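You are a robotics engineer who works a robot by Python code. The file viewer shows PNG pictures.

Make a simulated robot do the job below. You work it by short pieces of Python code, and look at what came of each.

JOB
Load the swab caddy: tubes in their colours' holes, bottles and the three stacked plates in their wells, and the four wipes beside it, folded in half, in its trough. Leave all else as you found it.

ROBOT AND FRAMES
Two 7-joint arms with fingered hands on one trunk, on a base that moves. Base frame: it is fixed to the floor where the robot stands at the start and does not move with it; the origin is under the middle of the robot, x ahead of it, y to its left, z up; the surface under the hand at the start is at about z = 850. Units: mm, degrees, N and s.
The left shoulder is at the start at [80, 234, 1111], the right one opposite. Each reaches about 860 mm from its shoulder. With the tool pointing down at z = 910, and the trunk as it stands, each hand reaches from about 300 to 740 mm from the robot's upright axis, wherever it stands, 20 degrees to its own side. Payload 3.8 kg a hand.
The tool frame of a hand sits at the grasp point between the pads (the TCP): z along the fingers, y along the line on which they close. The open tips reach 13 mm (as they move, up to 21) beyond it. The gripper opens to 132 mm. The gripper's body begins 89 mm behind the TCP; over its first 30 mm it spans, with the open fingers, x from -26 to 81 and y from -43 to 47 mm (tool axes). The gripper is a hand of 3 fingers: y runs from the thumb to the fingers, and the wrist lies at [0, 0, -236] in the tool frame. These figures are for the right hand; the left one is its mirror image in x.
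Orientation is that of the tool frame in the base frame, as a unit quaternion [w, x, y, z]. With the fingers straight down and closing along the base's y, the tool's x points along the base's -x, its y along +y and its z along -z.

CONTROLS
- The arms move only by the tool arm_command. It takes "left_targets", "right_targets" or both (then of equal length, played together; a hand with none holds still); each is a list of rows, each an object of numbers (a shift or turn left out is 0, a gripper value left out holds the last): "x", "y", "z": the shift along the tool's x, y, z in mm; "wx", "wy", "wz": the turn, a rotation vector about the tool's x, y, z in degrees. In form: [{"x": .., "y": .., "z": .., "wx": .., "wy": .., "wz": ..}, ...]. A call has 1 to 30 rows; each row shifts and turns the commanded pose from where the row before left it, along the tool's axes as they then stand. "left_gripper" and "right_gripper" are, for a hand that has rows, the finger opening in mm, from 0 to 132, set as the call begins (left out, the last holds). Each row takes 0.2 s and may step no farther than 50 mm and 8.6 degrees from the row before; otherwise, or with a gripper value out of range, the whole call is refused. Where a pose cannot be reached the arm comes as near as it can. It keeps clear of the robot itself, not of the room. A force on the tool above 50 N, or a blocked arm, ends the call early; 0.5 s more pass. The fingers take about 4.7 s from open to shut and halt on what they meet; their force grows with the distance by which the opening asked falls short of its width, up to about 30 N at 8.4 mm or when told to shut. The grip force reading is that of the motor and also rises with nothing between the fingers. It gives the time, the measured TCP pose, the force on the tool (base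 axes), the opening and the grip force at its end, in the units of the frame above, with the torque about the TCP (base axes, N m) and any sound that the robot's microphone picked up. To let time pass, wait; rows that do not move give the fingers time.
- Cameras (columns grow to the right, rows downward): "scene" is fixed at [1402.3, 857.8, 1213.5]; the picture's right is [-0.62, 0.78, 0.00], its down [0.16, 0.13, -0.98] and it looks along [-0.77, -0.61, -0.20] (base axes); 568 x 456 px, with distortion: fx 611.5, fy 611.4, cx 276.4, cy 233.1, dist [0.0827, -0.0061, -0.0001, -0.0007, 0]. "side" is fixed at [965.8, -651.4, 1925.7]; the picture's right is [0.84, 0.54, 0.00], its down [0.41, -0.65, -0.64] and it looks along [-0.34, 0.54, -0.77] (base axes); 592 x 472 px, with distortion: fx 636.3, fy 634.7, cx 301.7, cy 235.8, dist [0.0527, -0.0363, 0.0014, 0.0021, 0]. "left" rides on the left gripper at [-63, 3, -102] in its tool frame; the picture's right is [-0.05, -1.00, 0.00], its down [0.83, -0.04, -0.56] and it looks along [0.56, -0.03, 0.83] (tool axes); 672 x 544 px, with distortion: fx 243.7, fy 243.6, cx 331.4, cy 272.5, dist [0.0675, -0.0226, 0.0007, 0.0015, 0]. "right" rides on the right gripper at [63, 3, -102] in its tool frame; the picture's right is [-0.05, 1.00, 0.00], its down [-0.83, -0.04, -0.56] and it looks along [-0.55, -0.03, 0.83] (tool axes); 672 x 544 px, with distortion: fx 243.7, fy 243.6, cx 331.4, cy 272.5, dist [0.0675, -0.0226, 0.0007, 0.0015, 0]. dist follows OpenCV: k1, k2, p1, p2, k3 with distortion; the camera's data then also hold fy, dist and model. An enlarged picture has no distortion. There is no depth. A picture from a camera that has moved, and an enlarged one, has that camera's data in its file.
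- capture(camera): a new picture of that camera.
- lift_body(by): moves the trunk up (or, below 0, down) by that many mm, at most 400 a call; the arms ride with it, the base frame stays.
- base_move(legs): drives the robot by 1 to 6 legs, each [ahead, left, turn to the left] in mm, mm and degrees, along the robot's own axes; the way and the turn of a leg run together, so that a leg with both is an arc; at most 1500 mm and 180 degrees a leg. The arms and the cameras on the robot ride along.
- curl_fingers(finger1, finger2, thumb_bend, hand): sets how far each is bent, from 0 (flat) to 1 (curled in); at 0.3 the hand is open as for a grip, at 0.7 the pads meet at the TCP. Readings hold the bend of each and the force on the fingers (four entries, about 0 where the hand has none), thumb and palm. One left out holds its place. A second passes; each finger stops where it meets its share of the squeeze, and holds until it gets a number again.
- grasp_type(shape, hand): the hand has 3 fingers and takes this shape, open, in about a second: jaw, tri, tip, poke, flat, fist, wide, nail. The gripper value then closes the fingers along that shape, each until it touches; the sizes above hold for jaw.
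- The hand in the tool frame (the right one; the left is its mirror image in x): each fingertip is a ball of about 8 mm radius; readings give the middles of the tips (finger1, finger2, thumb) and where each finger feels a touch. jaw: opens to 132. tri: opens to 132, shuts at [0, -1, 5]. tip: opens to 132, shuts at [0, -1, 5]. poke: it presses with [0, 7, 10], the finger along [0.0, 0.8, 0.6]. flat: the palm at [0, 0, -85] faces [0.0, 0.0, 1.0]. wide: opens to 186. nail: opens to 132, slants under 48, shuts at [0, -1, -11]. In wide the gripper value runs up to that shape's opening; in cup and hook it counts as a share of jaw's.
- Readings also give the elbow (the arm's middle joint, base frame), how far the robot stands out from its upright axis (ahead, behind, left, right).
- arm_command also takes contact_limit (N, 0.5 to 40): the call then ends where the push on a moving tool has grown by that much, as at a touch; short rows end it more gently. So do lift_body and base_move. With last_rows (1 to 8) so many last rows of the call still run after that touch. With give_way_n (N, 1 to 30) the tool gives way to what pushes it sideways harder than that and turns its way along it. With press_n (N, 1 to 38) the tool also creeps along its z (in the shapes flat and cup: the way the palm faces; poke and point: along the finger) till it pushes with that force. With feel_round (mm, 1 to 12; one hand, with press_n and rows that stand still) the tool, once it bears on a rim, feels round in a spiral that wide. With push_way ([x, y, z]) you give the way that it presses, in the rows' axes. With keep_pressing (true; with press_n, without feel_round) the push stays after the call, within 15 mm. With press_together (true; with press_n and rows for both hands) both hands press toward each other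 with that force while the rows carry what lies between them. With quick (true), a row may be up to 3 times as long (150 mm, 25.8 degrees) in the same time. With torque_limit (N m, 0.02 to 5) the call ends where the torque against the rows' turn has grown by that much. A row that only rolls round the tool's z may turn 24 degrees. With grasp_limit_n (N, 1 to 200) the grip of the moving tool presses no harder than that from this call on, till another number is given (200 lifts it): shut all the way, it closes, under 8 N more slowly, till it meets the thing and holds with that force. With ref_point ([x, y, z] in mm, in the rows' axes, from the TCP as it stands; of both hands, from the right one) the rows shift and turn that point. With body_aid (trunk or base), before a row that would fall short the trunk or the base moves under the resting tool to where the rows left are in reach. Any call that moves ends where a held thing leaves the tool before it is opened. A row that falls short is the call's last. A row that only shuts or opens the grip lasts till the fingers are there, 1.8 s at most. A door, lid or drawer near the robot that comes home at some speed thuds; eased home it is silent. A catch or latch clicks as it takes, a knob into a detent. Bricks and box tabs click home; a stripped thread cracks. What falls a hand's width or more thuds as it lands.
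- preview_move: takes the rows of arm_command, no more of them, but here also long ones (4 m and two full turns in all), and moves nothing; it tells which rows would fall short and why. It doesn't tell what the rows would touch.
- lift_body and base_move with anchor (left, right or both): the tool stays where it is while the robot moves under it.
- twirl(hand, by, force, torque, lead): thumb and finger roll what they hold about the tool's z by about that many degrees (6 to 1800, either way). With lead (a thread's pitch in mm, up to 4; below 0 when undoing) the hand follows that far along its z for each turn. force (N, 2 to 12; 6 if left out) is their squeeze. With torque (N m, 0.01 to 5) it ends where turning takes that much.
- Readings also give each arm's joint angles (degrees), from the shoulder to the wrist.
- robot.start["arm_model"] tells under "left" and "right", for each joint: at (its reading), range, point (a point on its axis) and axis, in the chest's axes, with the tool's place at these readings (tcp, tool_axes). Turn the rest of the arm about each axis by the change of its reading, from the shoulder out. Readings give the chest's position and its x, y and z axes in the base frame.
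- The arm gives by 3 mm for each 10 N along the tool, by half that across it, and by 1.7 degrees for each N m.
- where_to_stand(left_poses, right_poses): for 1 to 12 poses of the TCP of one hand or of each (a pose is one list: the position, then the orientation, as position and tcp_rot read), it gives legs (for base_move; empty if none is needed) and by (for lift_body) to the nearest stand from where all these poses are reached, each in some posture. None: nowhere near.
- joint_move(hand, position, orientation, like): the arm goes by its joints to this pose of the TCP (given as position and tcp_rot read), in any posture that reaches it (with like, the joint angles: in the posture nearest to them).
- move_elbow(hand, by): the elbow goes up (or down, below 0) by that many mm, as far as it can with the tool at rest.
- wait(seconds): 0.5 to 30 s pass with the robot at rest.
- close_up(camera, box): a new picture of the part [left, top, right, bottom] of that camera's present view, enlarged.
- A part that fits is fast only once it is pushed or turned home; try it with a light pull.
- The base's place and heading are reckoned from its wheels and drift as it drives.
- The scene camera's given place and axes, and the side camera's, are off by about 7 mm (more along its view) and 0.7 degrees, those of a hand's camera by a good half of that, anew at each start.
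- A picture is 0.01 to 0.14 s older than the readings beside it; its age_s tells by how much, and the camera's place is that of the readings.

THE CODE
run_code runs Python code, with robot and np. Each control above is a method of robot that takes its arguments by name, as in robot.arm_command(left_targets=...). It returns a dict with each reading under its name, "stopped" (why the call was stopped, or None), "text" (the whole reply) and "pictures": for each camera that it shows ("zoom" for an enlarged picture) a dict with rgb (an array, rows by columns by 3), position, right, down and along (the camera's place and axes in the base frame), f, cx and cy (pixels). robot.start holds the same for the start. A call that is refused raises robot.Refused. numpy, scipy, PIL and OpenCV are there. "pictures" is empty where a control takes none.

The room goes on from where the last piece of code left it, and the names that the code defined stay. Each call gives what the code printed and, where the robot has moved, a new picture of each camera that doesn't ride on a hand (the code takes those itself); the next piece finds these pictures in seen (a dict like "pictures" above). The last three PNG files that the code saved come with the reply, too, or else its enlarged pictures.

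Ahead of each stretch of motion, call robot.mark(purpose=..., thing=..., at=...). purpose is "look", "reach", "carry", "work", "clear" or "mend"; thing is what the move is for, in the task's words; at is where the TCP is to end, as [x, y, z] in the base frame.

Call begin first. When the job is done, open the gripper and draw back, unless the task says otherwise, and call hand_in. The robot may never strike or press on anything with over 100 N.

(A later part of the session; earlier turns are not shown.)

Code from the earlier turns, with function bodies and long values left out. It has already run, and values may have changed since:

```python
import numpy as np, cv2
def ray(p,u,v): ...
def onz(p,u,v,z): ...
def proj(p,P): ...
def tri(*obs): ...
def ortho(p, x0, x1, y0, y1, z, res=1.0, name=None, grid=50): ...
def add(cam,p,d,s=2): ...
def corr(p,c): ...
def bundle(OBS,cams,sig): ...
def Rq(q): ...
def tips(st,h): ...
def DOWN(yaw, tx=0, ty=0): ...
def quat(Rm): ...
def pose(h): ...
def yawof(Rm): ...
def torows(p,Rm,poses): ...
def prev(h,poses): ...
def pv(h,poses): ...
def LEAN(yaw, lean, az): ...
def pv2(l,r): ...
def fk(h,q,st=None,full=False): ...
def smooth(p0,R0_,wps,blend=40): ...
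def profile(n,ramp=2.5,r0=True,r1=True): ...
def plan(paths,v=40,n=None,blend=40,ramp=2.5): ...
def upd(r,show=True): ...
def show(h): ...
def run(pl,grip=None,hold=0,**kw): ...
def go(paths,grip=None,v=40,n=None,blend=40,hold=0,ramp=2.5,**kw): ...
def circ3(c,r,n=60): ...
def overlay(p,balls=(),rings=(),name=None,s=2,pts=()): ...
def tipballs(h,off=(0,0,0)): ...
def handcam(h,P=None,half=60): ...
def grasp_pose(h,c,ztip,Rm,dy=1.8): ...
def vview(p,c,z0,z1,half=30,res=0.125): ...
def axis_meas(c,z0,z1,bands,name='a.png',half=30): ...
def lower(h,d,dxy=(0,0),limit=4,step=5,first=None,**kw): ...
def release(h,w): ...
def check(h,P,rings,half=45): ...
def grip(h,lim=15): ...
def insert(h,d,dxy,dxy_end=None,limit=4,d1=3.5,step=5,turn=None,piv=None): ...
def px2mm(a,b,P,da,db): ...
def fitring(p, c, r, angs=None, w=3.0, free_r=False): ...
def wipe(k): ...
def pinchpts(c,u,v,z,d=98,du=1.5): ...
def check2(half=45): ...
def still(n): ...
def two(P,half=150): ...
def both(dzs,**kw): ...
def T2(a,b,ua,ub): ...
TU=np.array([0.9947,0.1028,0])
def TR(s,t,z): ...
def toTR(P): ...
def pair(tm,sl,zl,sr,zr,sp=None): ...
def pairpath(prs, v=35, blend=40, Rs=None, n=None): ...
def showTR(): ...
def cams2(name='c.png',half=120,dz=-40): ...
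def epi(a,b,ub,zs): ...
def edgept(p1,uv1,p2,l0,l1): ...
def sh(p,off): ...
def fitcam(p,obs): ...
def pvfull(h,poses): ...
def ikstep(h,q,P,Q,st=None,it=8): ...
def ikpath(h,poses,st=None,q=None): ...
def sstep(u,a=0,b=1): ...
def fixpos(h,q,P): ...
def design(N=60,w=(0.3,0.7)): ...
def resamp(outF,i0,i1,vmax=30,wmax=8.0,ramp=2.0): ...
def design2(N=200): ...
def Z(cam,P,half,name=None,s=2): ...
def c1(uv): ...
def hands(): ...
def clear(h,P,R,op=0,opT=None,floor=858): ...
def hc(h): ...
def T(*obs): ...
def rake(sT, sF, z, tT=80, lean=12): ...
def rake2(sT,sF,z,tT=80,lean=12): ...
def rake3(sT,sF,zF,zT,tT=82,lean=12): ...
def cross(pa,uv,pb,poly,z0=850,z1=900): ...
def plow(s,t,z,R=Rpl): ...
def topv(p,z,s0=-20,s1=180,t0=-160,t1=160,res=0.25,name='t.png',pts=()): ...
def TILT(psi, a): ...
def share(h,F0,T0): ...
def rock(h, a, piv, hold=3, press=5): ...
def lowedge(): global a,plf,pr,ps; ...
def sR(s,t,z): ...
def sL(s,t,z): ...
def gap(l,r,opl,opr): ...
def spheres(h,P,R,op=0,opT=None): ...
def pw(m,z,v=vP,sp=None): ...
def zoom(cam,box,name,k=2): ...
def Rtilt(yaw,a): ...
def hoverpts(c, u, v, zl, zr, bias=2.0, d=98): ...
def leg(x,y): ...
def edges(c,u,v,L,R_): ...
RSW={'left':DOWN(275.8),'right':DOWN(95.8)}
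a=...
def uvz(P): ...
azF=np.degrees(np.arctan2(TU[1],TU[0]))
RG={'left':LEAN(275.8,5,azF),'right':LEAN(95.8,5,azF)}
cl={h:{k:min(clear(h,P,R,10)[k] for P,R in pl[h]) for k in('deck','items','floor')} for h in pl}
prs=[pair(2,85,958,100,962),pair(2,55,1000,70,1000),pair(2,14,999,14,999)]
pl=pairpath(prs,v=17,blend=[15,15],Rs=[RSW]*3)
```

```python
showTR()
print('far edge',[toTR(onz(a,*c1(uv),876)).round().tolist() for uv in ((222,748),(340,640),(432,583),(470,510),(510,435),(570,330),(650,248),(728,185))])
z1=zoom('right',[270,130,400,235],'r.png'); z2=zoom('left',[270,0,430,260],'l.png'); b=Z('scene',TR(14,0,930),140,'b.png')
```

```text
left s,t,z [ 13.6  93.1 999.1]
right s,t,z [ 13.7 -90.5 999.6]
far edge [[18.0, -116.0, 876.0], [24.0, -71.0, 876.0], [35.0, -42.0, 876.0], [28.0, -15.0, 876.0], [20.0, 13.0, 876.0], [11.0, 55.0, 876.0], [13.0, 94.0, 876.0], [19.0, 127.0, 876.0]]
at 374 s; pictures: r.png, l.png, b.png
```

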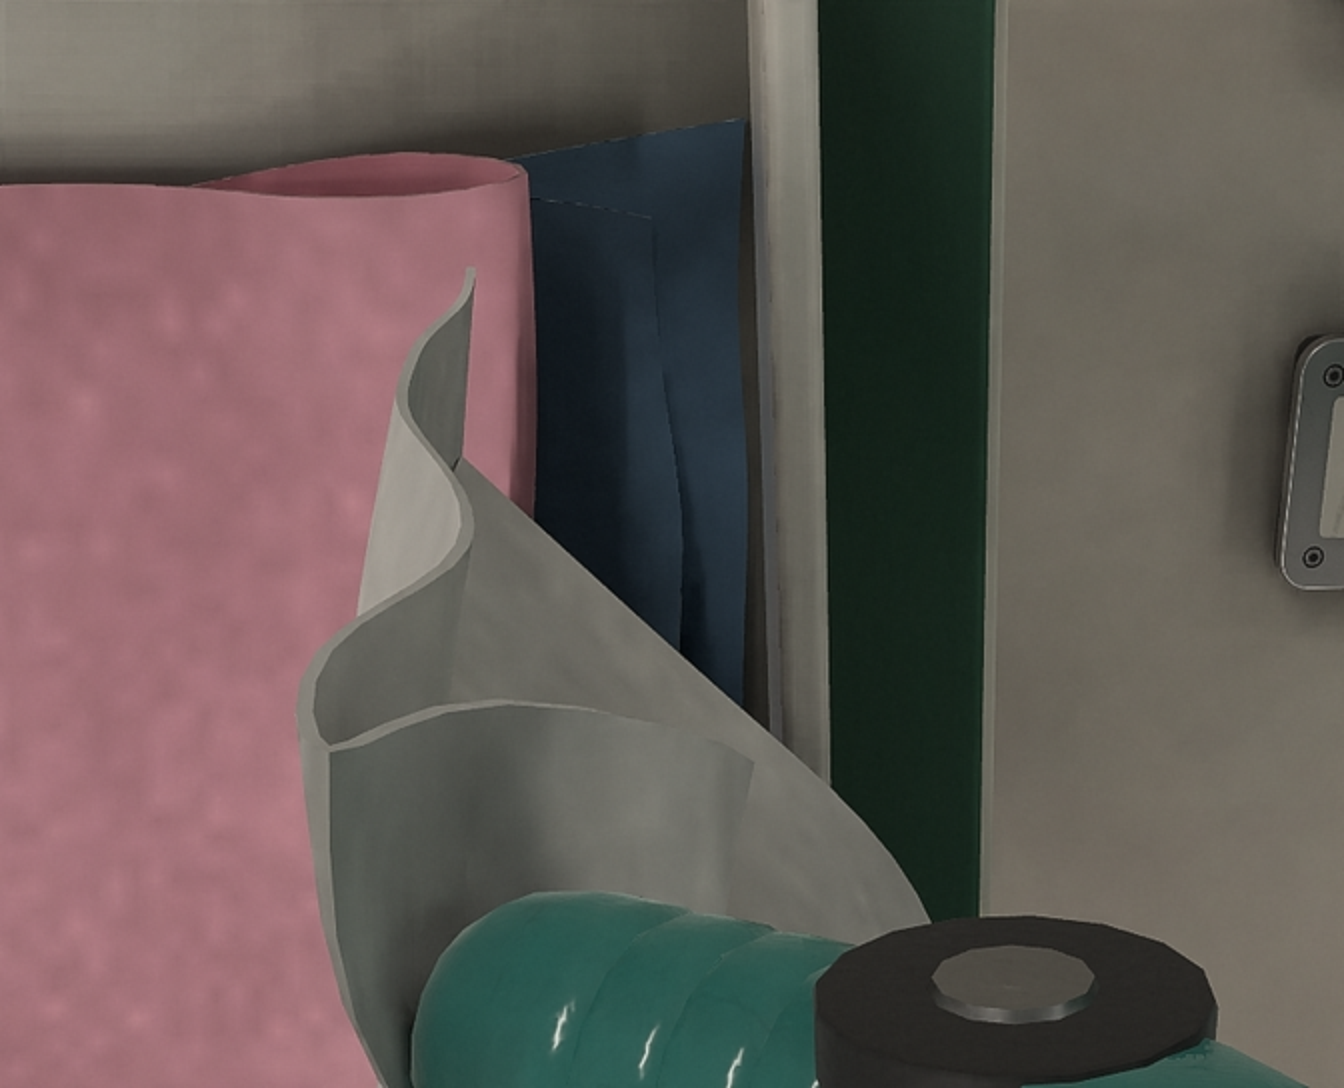

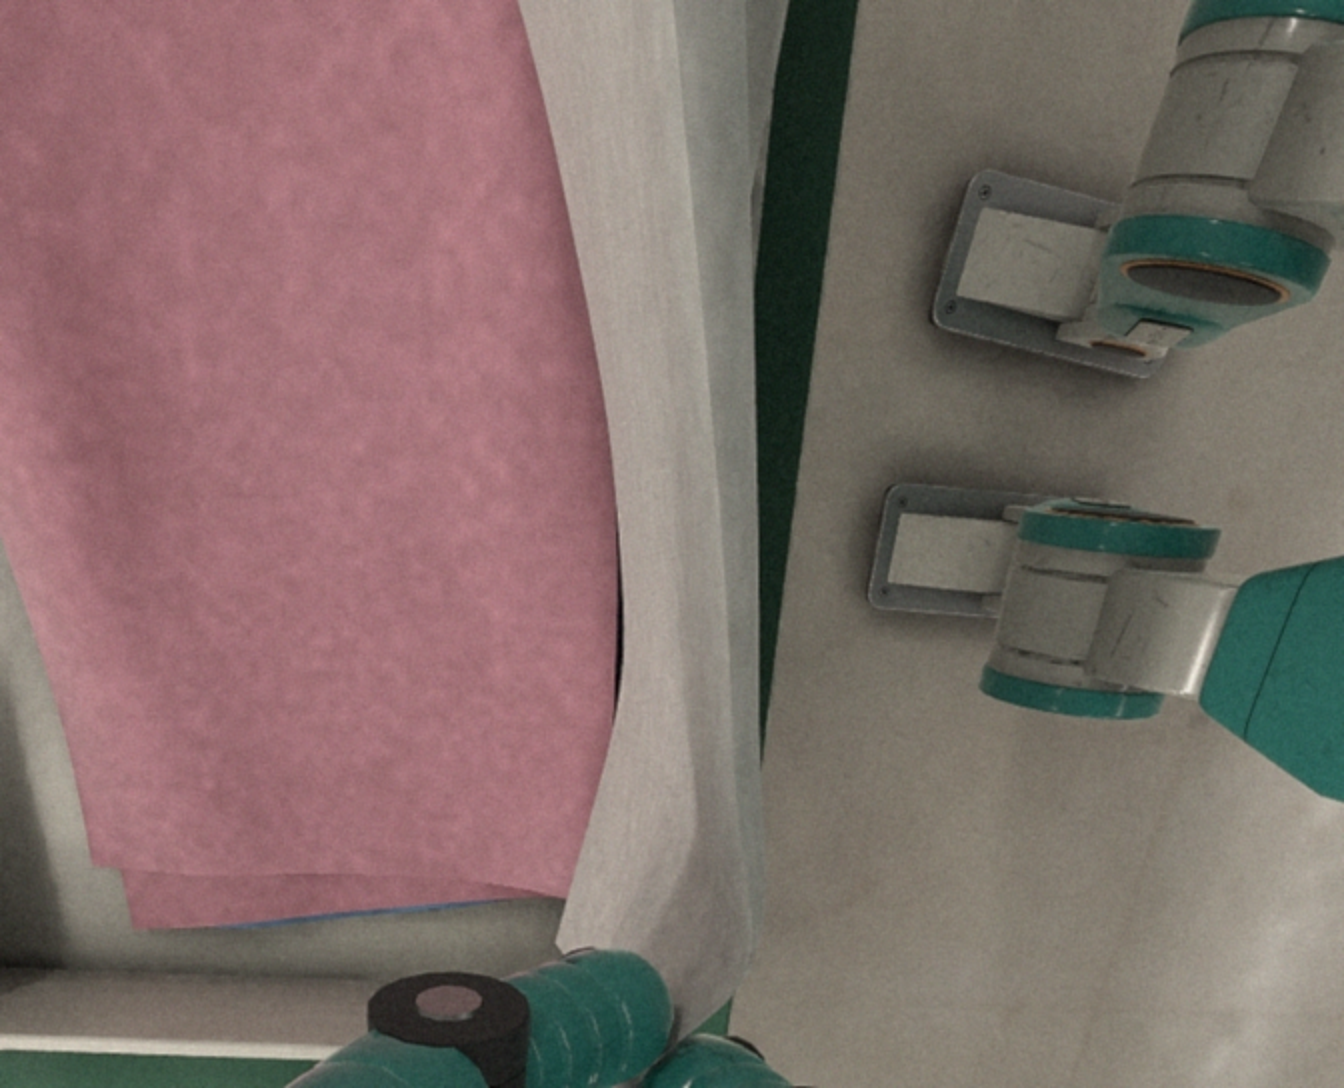

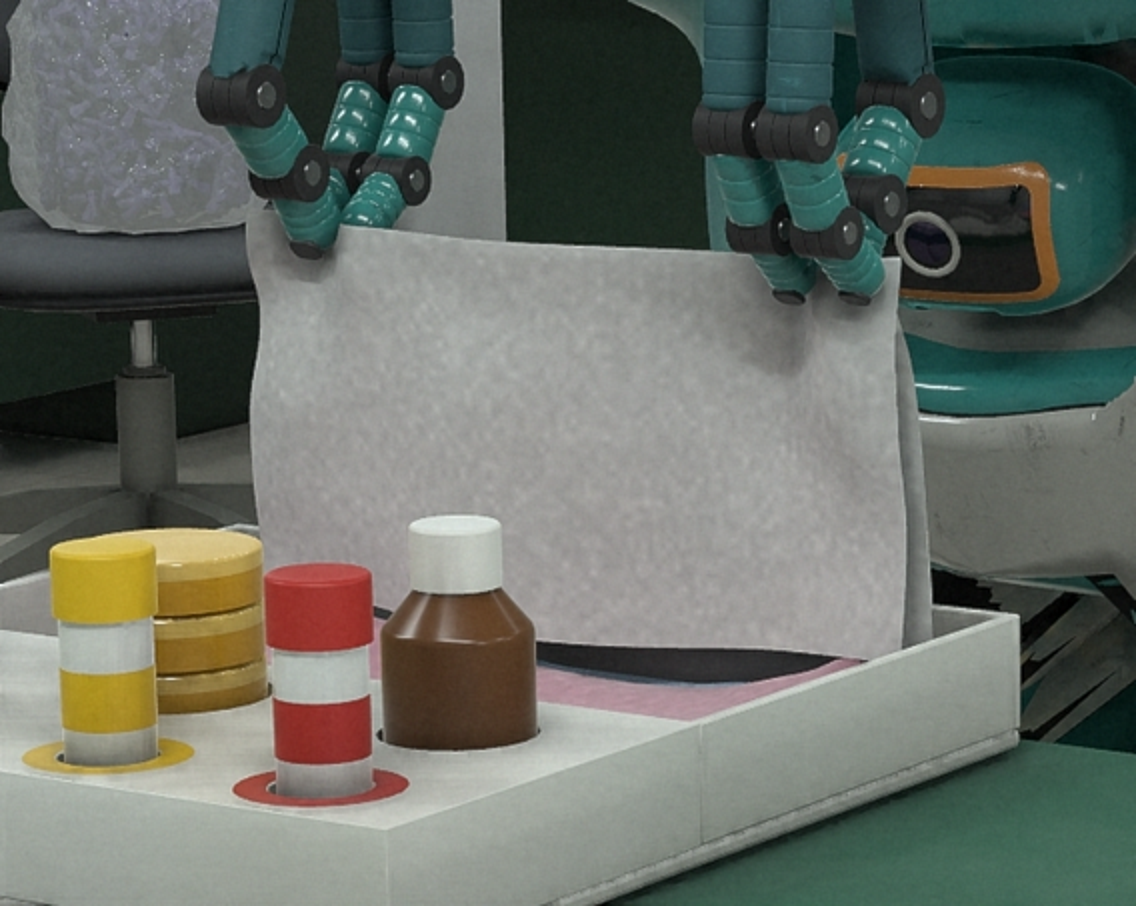

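```python
SP=184.
prs=[pair(2,6,1024,6,1024),pair(2,-33,1024,-33,1024),pair(2,-33,995,-33,995),pair(2,0,990,0,990),pair(2,30,980,30,980),pair(2,60,961,58,960),pair(2,83,934,80,932)]
pl=pairpath(prs,v=13,blend=[8,10,10,12,12,12],Rs=[RSW]*len(prs)); pvt=pv2(pl['left'],pl['right']); print(len(pl['left']),pvt)
print({h:{k:min(clear(h,P,R,10)[k] for P,R in pl[h]) for k in('deck','items','near','side')} for h in pl})
if pvt.startswith('every'):
    robot.mark(purpose='mend',thing='white wipe',at=[float(x) for x in prs[-1]['left']])
    r=run(pl); showTR(); lowedge()
```

```text
20 every row is in reach
{'left': {'deck': 64, 'items': 59, 'near': 66, 'side': 45}, 'right': {'deck': 65, 'items': 61, 'near': 63, 'side': 46}}
t: 378.2 | stopped: None t 378.2
left pos [ 234.6 -124.7  935.5] yaw -84.0 zaxis [0.001, 0.004, -1.0] F [0.3, -0.2, -0.2] T [0.01, 0.04, -0.01] w 0.0 gf 19.9 ff [0.0, 0.1, 0.0, 0.0, 0.0, 0.1] 
   tips [[-12.3, 4.5, 6.8], [12.0, 3.1, 4.8], [-0.4, -9.2, 6.4]] q [132.6, 64.3, -99.1, 116.9, 108.7, -73.9, 79.4]
right pos [ 251.7 -312.5  929.4] yaw 95.8 zaxis [0.003, -0.006, -1.0] F [-0.1, 0.4, 0.1] T [-0.05, 0.01, 0.02] w 3.5 gf 20.2 ff [0.0, 0.0, 0.1, 0.0, 0.1, 0.1] 
   tips [[12.0, -1.7, 3.9], [-12.1, -2.7, 2.9], [0.5, -12.7, 1.5]] q [129.2, 54.0, -93.9, 109.5, -72.6, 76.0, 74.4]
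left s,t,z [ 82.6  94.4 934.5]
right s,t,z [ 79.3 -90.  931.9]
at 378 s; pictures: scene, side, a.png, l.png, r.png
```

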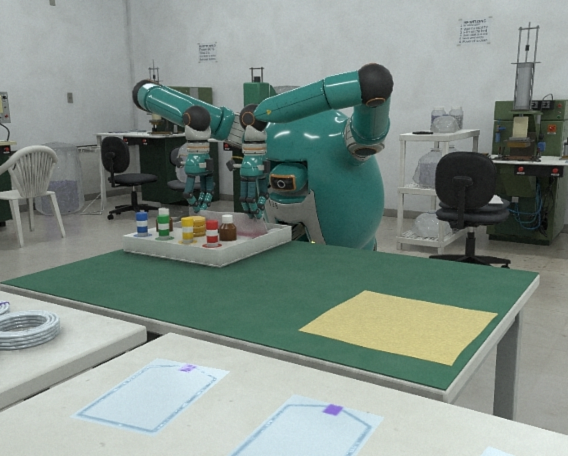

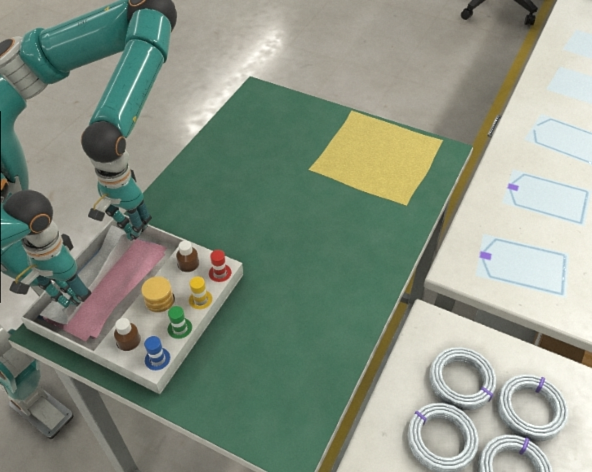

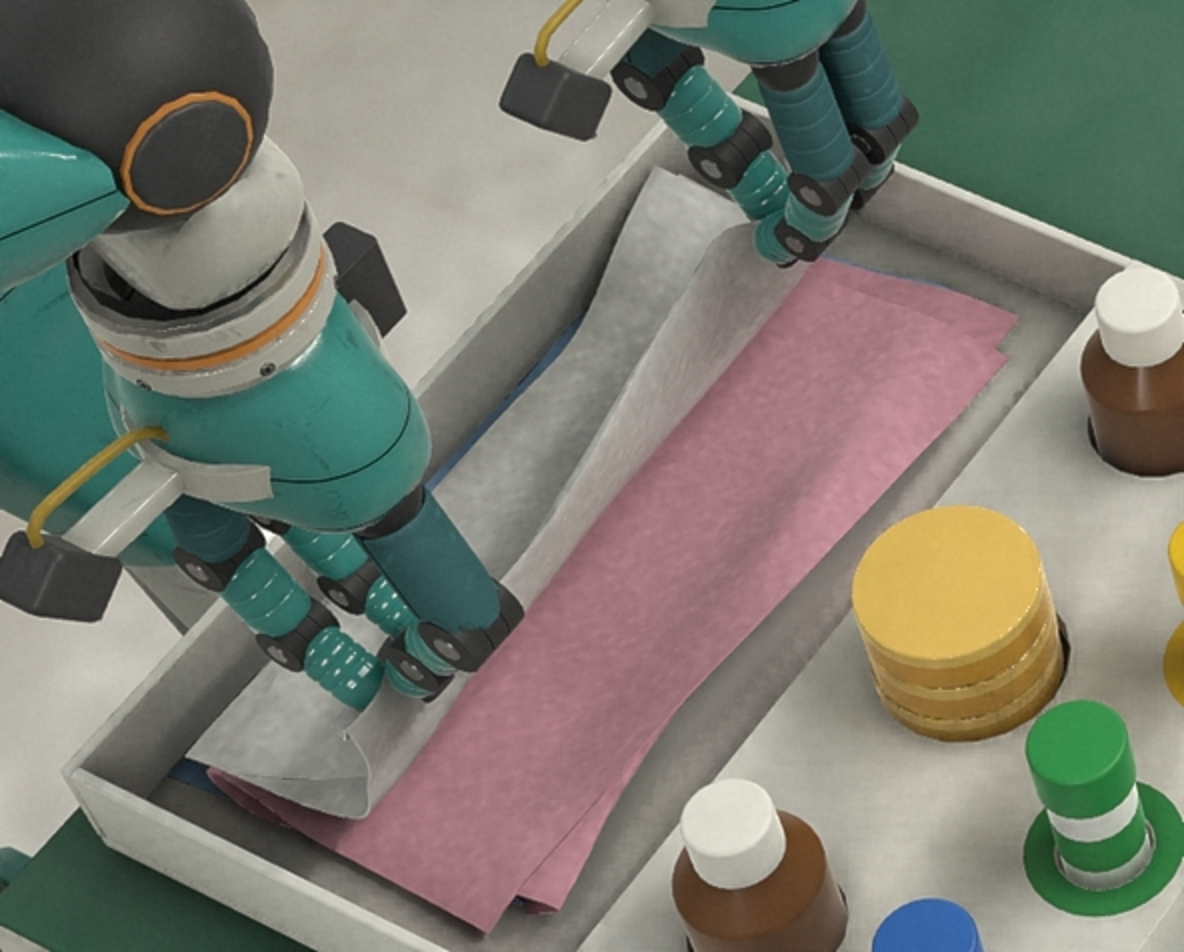

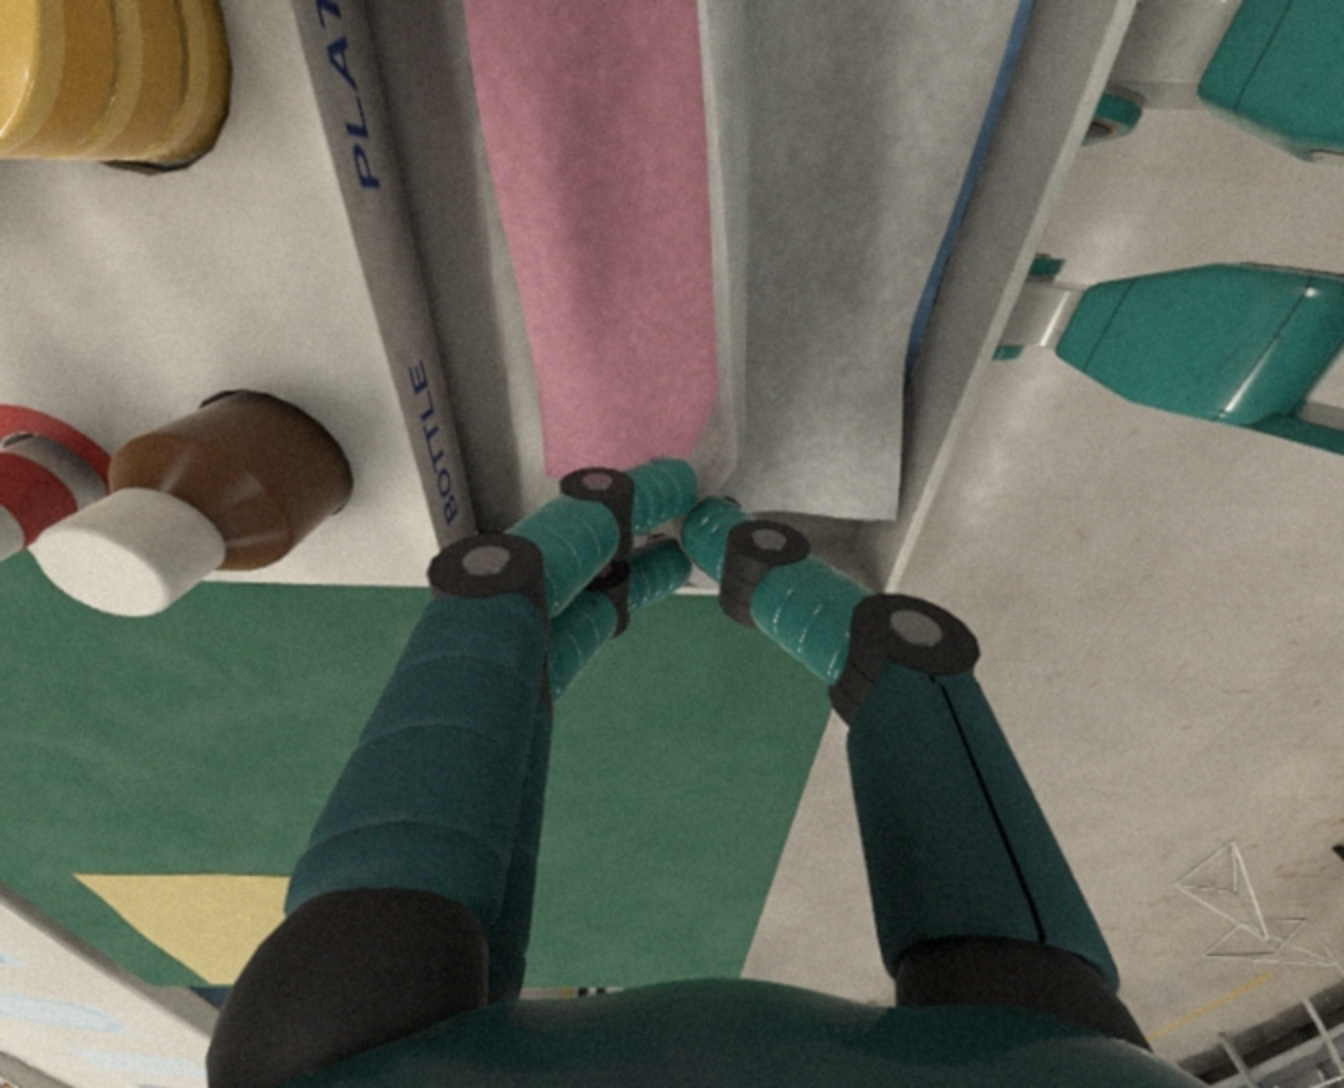

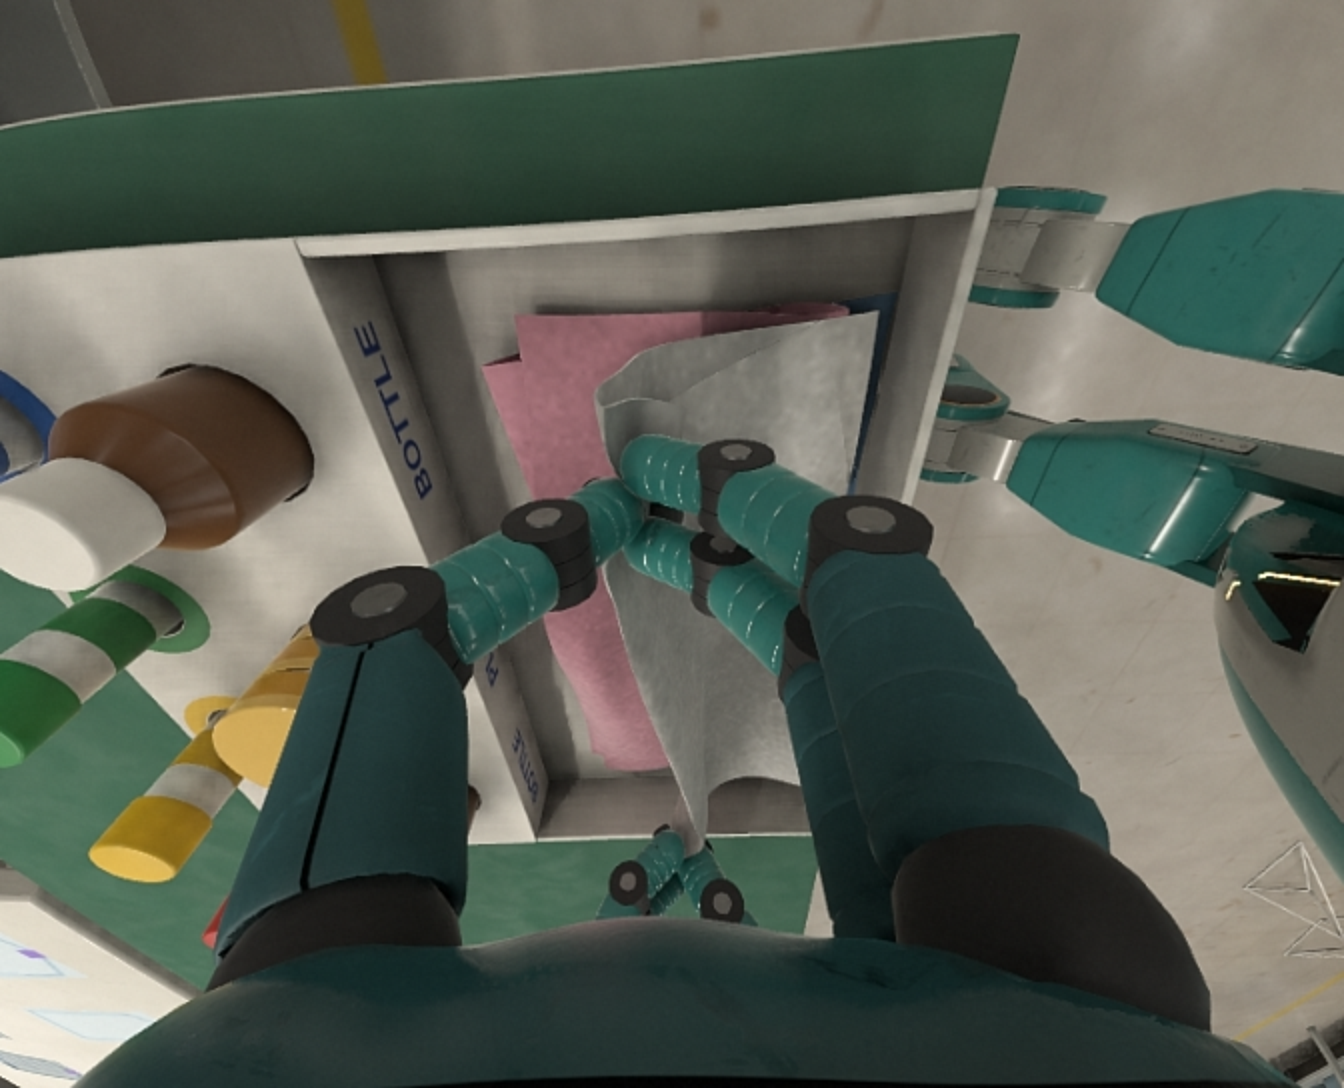

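```python
prs=[pair(2,104,910,100,908),pair(2,122,888,119,888)]
pl=pairpath(prs,v=9,blend=10,Rs=[RSW]*2); pvt=pv2(pl['left'],pl['right']); print(len(pl['left']),pvt)
cl={h:{k:min(clear(h,P,R,10)[k] for P,R in pl[h]) for k in('deck','items','floor','side')} for h in pl}; print(cl,[clear(h,*pl[h][-1],25) for h in pl])
if min(min(c_['items'],c_['deck']) for c_ in cl.values())>=5:
    robot.mark(purpose='carry',thing='white wipe',at=[float(x) for x in prs[-1]['left']])
    r=run(pl); showTR(); lowedge()
```

```text
9 every row is in reach
{'left': {'deck': 6, 'items': 9, 'floor': 16, 'side': 28}, 'right': {'deck': 8, 'items': 13, 'floor': 16, 'side': 32}} [{'near': 74, 'side': 28, 'deck': 0, 'items': 5, 'floor': 16}, {'near': 72, 'side': 32, 'deck': 3, 'items': 9, 'floor': 16}]
t: 380.4 | stopped: None t 380.4
left pos [ 274.3 -121.6  888.5] yaw -84.5 zaxis [0.0, -0.006, -1.0] F [-0.3, 0.2, 0.1] T [-0.03, -0.05, 0.0] w 0.0 gf 20.2 ff [0.0, 0.0, 0.0, 0.0, 0.0, 0.0] 
   tips [[-12.3, 4.5, 6.8], [12.0, 3.1, 4.8], [-0.4, -9.2, 6.4]] q [127.3, 60.3, -102.6, 109.0, 105.0, -69.2, 73.8]
right pos [ 291.9 -308.   885.4] yaw 95.8 zaxis [-0.001, 0.001, -1.0] F [-0.1, -0.1, 0.2] T [0.03, 0.0, 0.02] w 3.5 gf 19.3 ff [0.0, 0.1, 0.0, 0.1, 0.0, 0.0] 
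   tips [[12.0, -1.7, 3.9], [-12.1, -2.7, 2.9], [0.5, -12.7, 1.5]] q [124.3, 49.7, -96.7, 100.5, -75.6, 72.7, 68.7]
left s,t,z [122.5  93.4 887.5]
right s,t,z [119.7 -89.7 887.9]
at 380 s; pictures: scene, side, a.png, l.png, r.png
```

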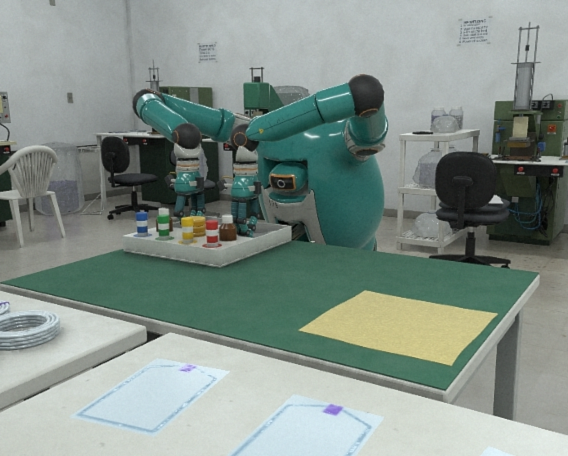

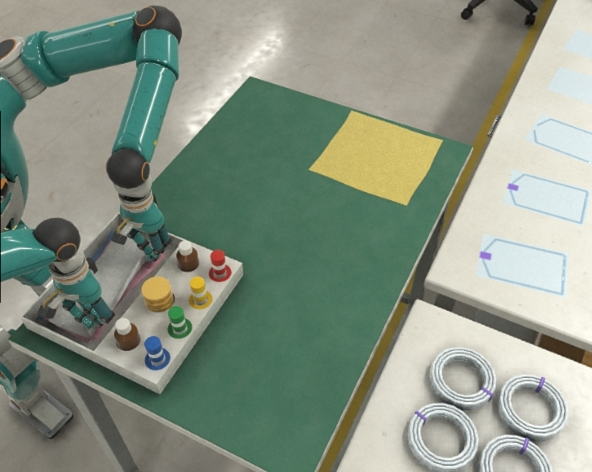

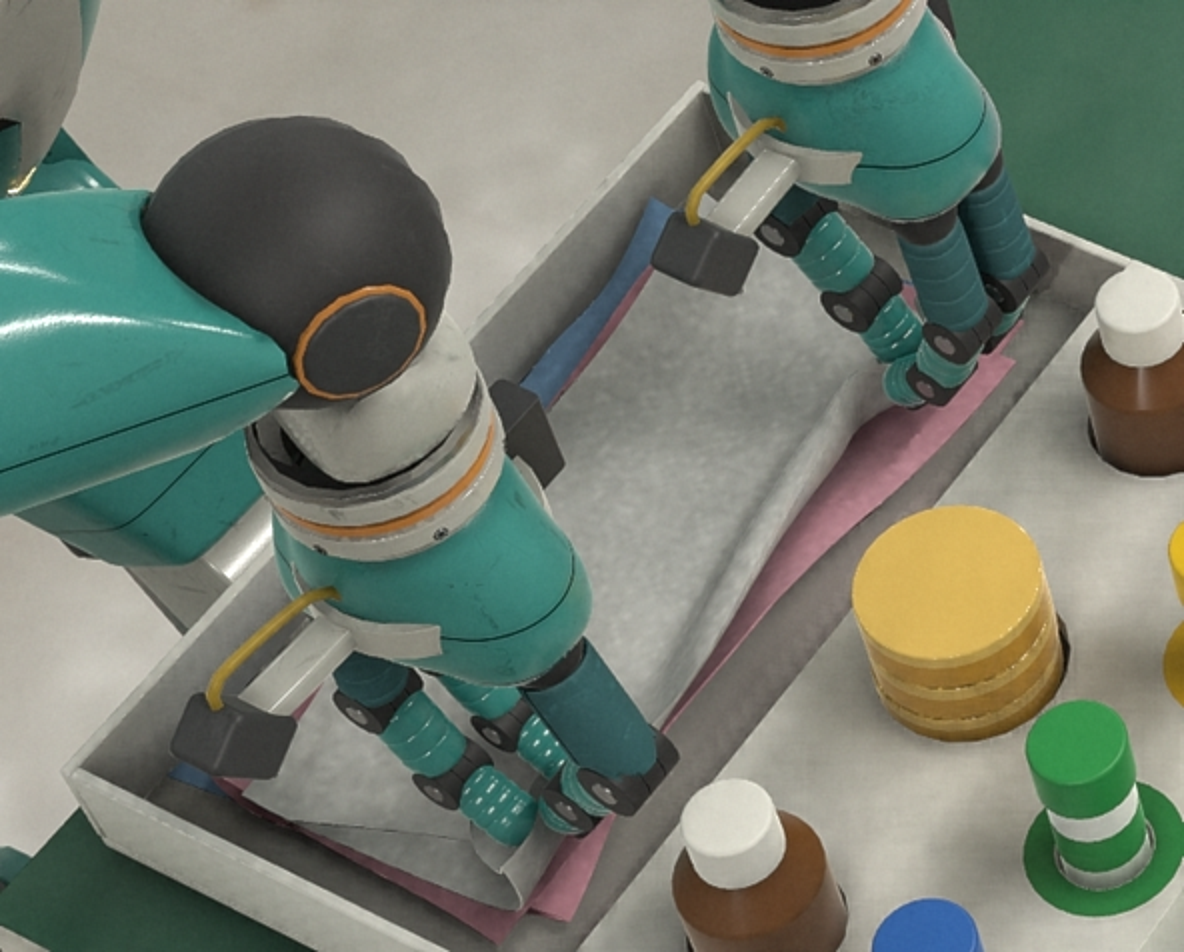

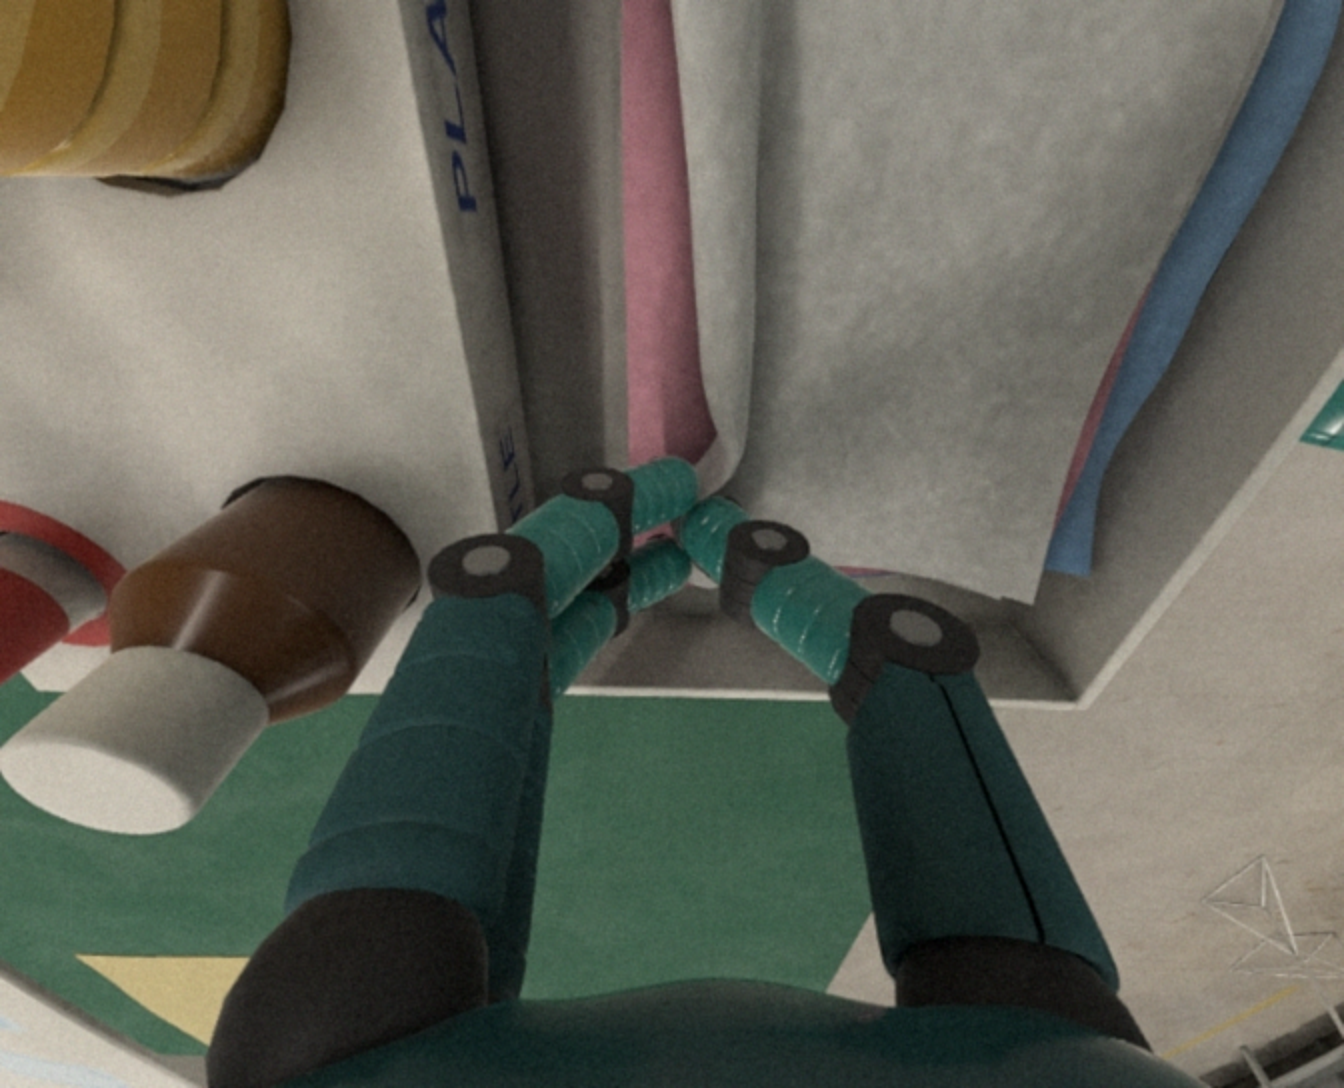

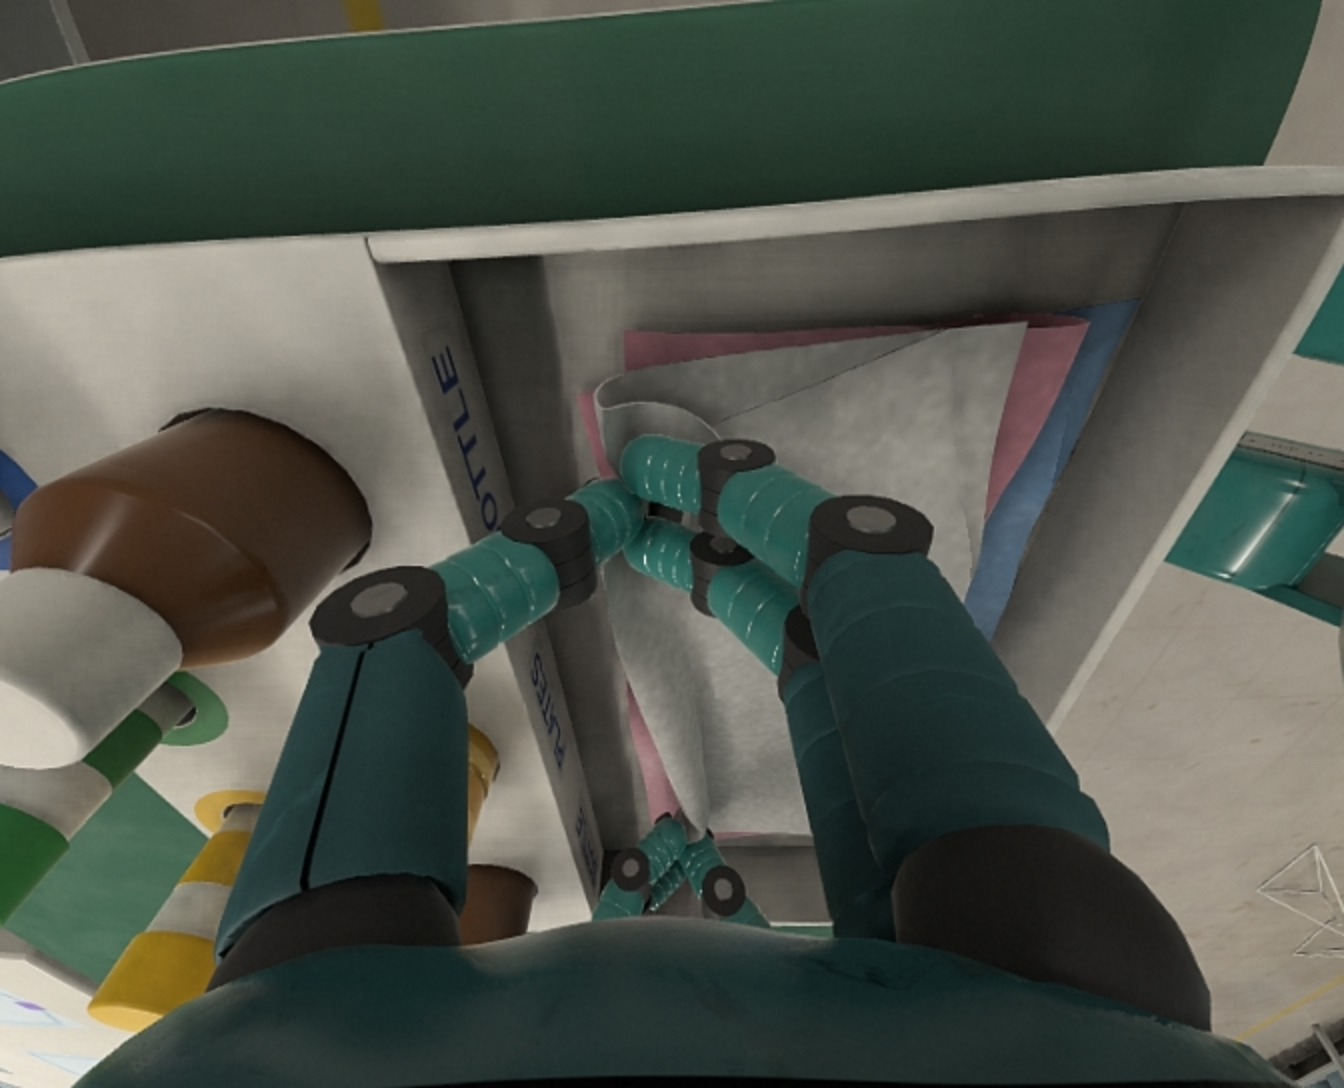

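```python
prs=[pair(2,121,892,119,892),pair(2,121,905,119,905),pair(2,116,945,116,945)]
pl=pairpath(prs,v=8,blend=[2,6],Rs=[RSW]*3); print(len(pl['left']),pv2(pl['left'],pl['right']))
cl={h:[min(clear(h,P,R,21)[k] for k in('deck','items')) for P,R in pl[h]] for h in pl}; print(cl,[clear(h,*pose(h),21) for h in pl])
if min(min(v_) for v_ in cl.values())>=2:
    robot.mark(purpose='clear',thing='white wipe',at=[float(x) for x in prs[-1]['left']])
    r=upd(robot.arm_command(left_targets=[{'z':-2.}],right_targets=[{'z':-1.}],left_gripper=12,right_gripper=13))
    pl=pairpath(prs,v=8,blend=[2,6],Rs=[RSW]*3)
    r=run(pl); showTR(); lowedge()
```

```text
10 every row is in reach
{'left': [2, 6, 8, 12, 16, 19, 22, 27, 29, 30], 'right': [5, 8, 11, 14, 18, 20, 23, 27, 30, 31]} [{'near': 76, 'side': 29, 'deck': 1, 'items': 6, 'floor': 15}, {'near': 73, 'side': 32, 'deck': 4, 'items': 9, 'floor': 16}]
t: 381.0 | stopped: None t 381.0
t: 383.6 | stopped: None t 383.6
left pos [ 267.7 -121.7  946. ] yaw -84.0 zaxis [-0.004, 0.001, -1.0] F [-0.1, 0.1, 0.2] T [0.0, -0.02, -0.01] w 13.8 gf 0.0 ff [0.1, 0.0, 0.0, 0.0, 0.0, 0.0] 
   tips [[-13.0, 13.6, 5.7], [12.1, 13.5, 5.1], [0.8, -14.9, 4.3]] q [132.0, 62.7, -98.8, 108.9, 110.5, -76.1, 73.1]
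right pos [ 288.2 -308.6  942.7] yaw 95.8 zaxis [-0.0, 0.003, -1.0] F [0.0, 0.1, 0.2] T [-0.01, 0.01, 0.0] w 12.7 gf 0.0 ff [0.1, 0.0, 0.0, 0.0, 0.0, 0.0] 
   tips [[12.0, 14.1, 5.2], [-12.4, 14.9, 4.8], [-0.4, -17.2, 4.4]] q [128.8, 52.0, -93.3, 100.4, -70.8, 78.4, 67.7]
left s,t,z [115.9  94.  945. ]
right s,t,z [116.  -89.9 945.2]
at 384 s; pictures: scene, side, a.png, l.png, r.png
```

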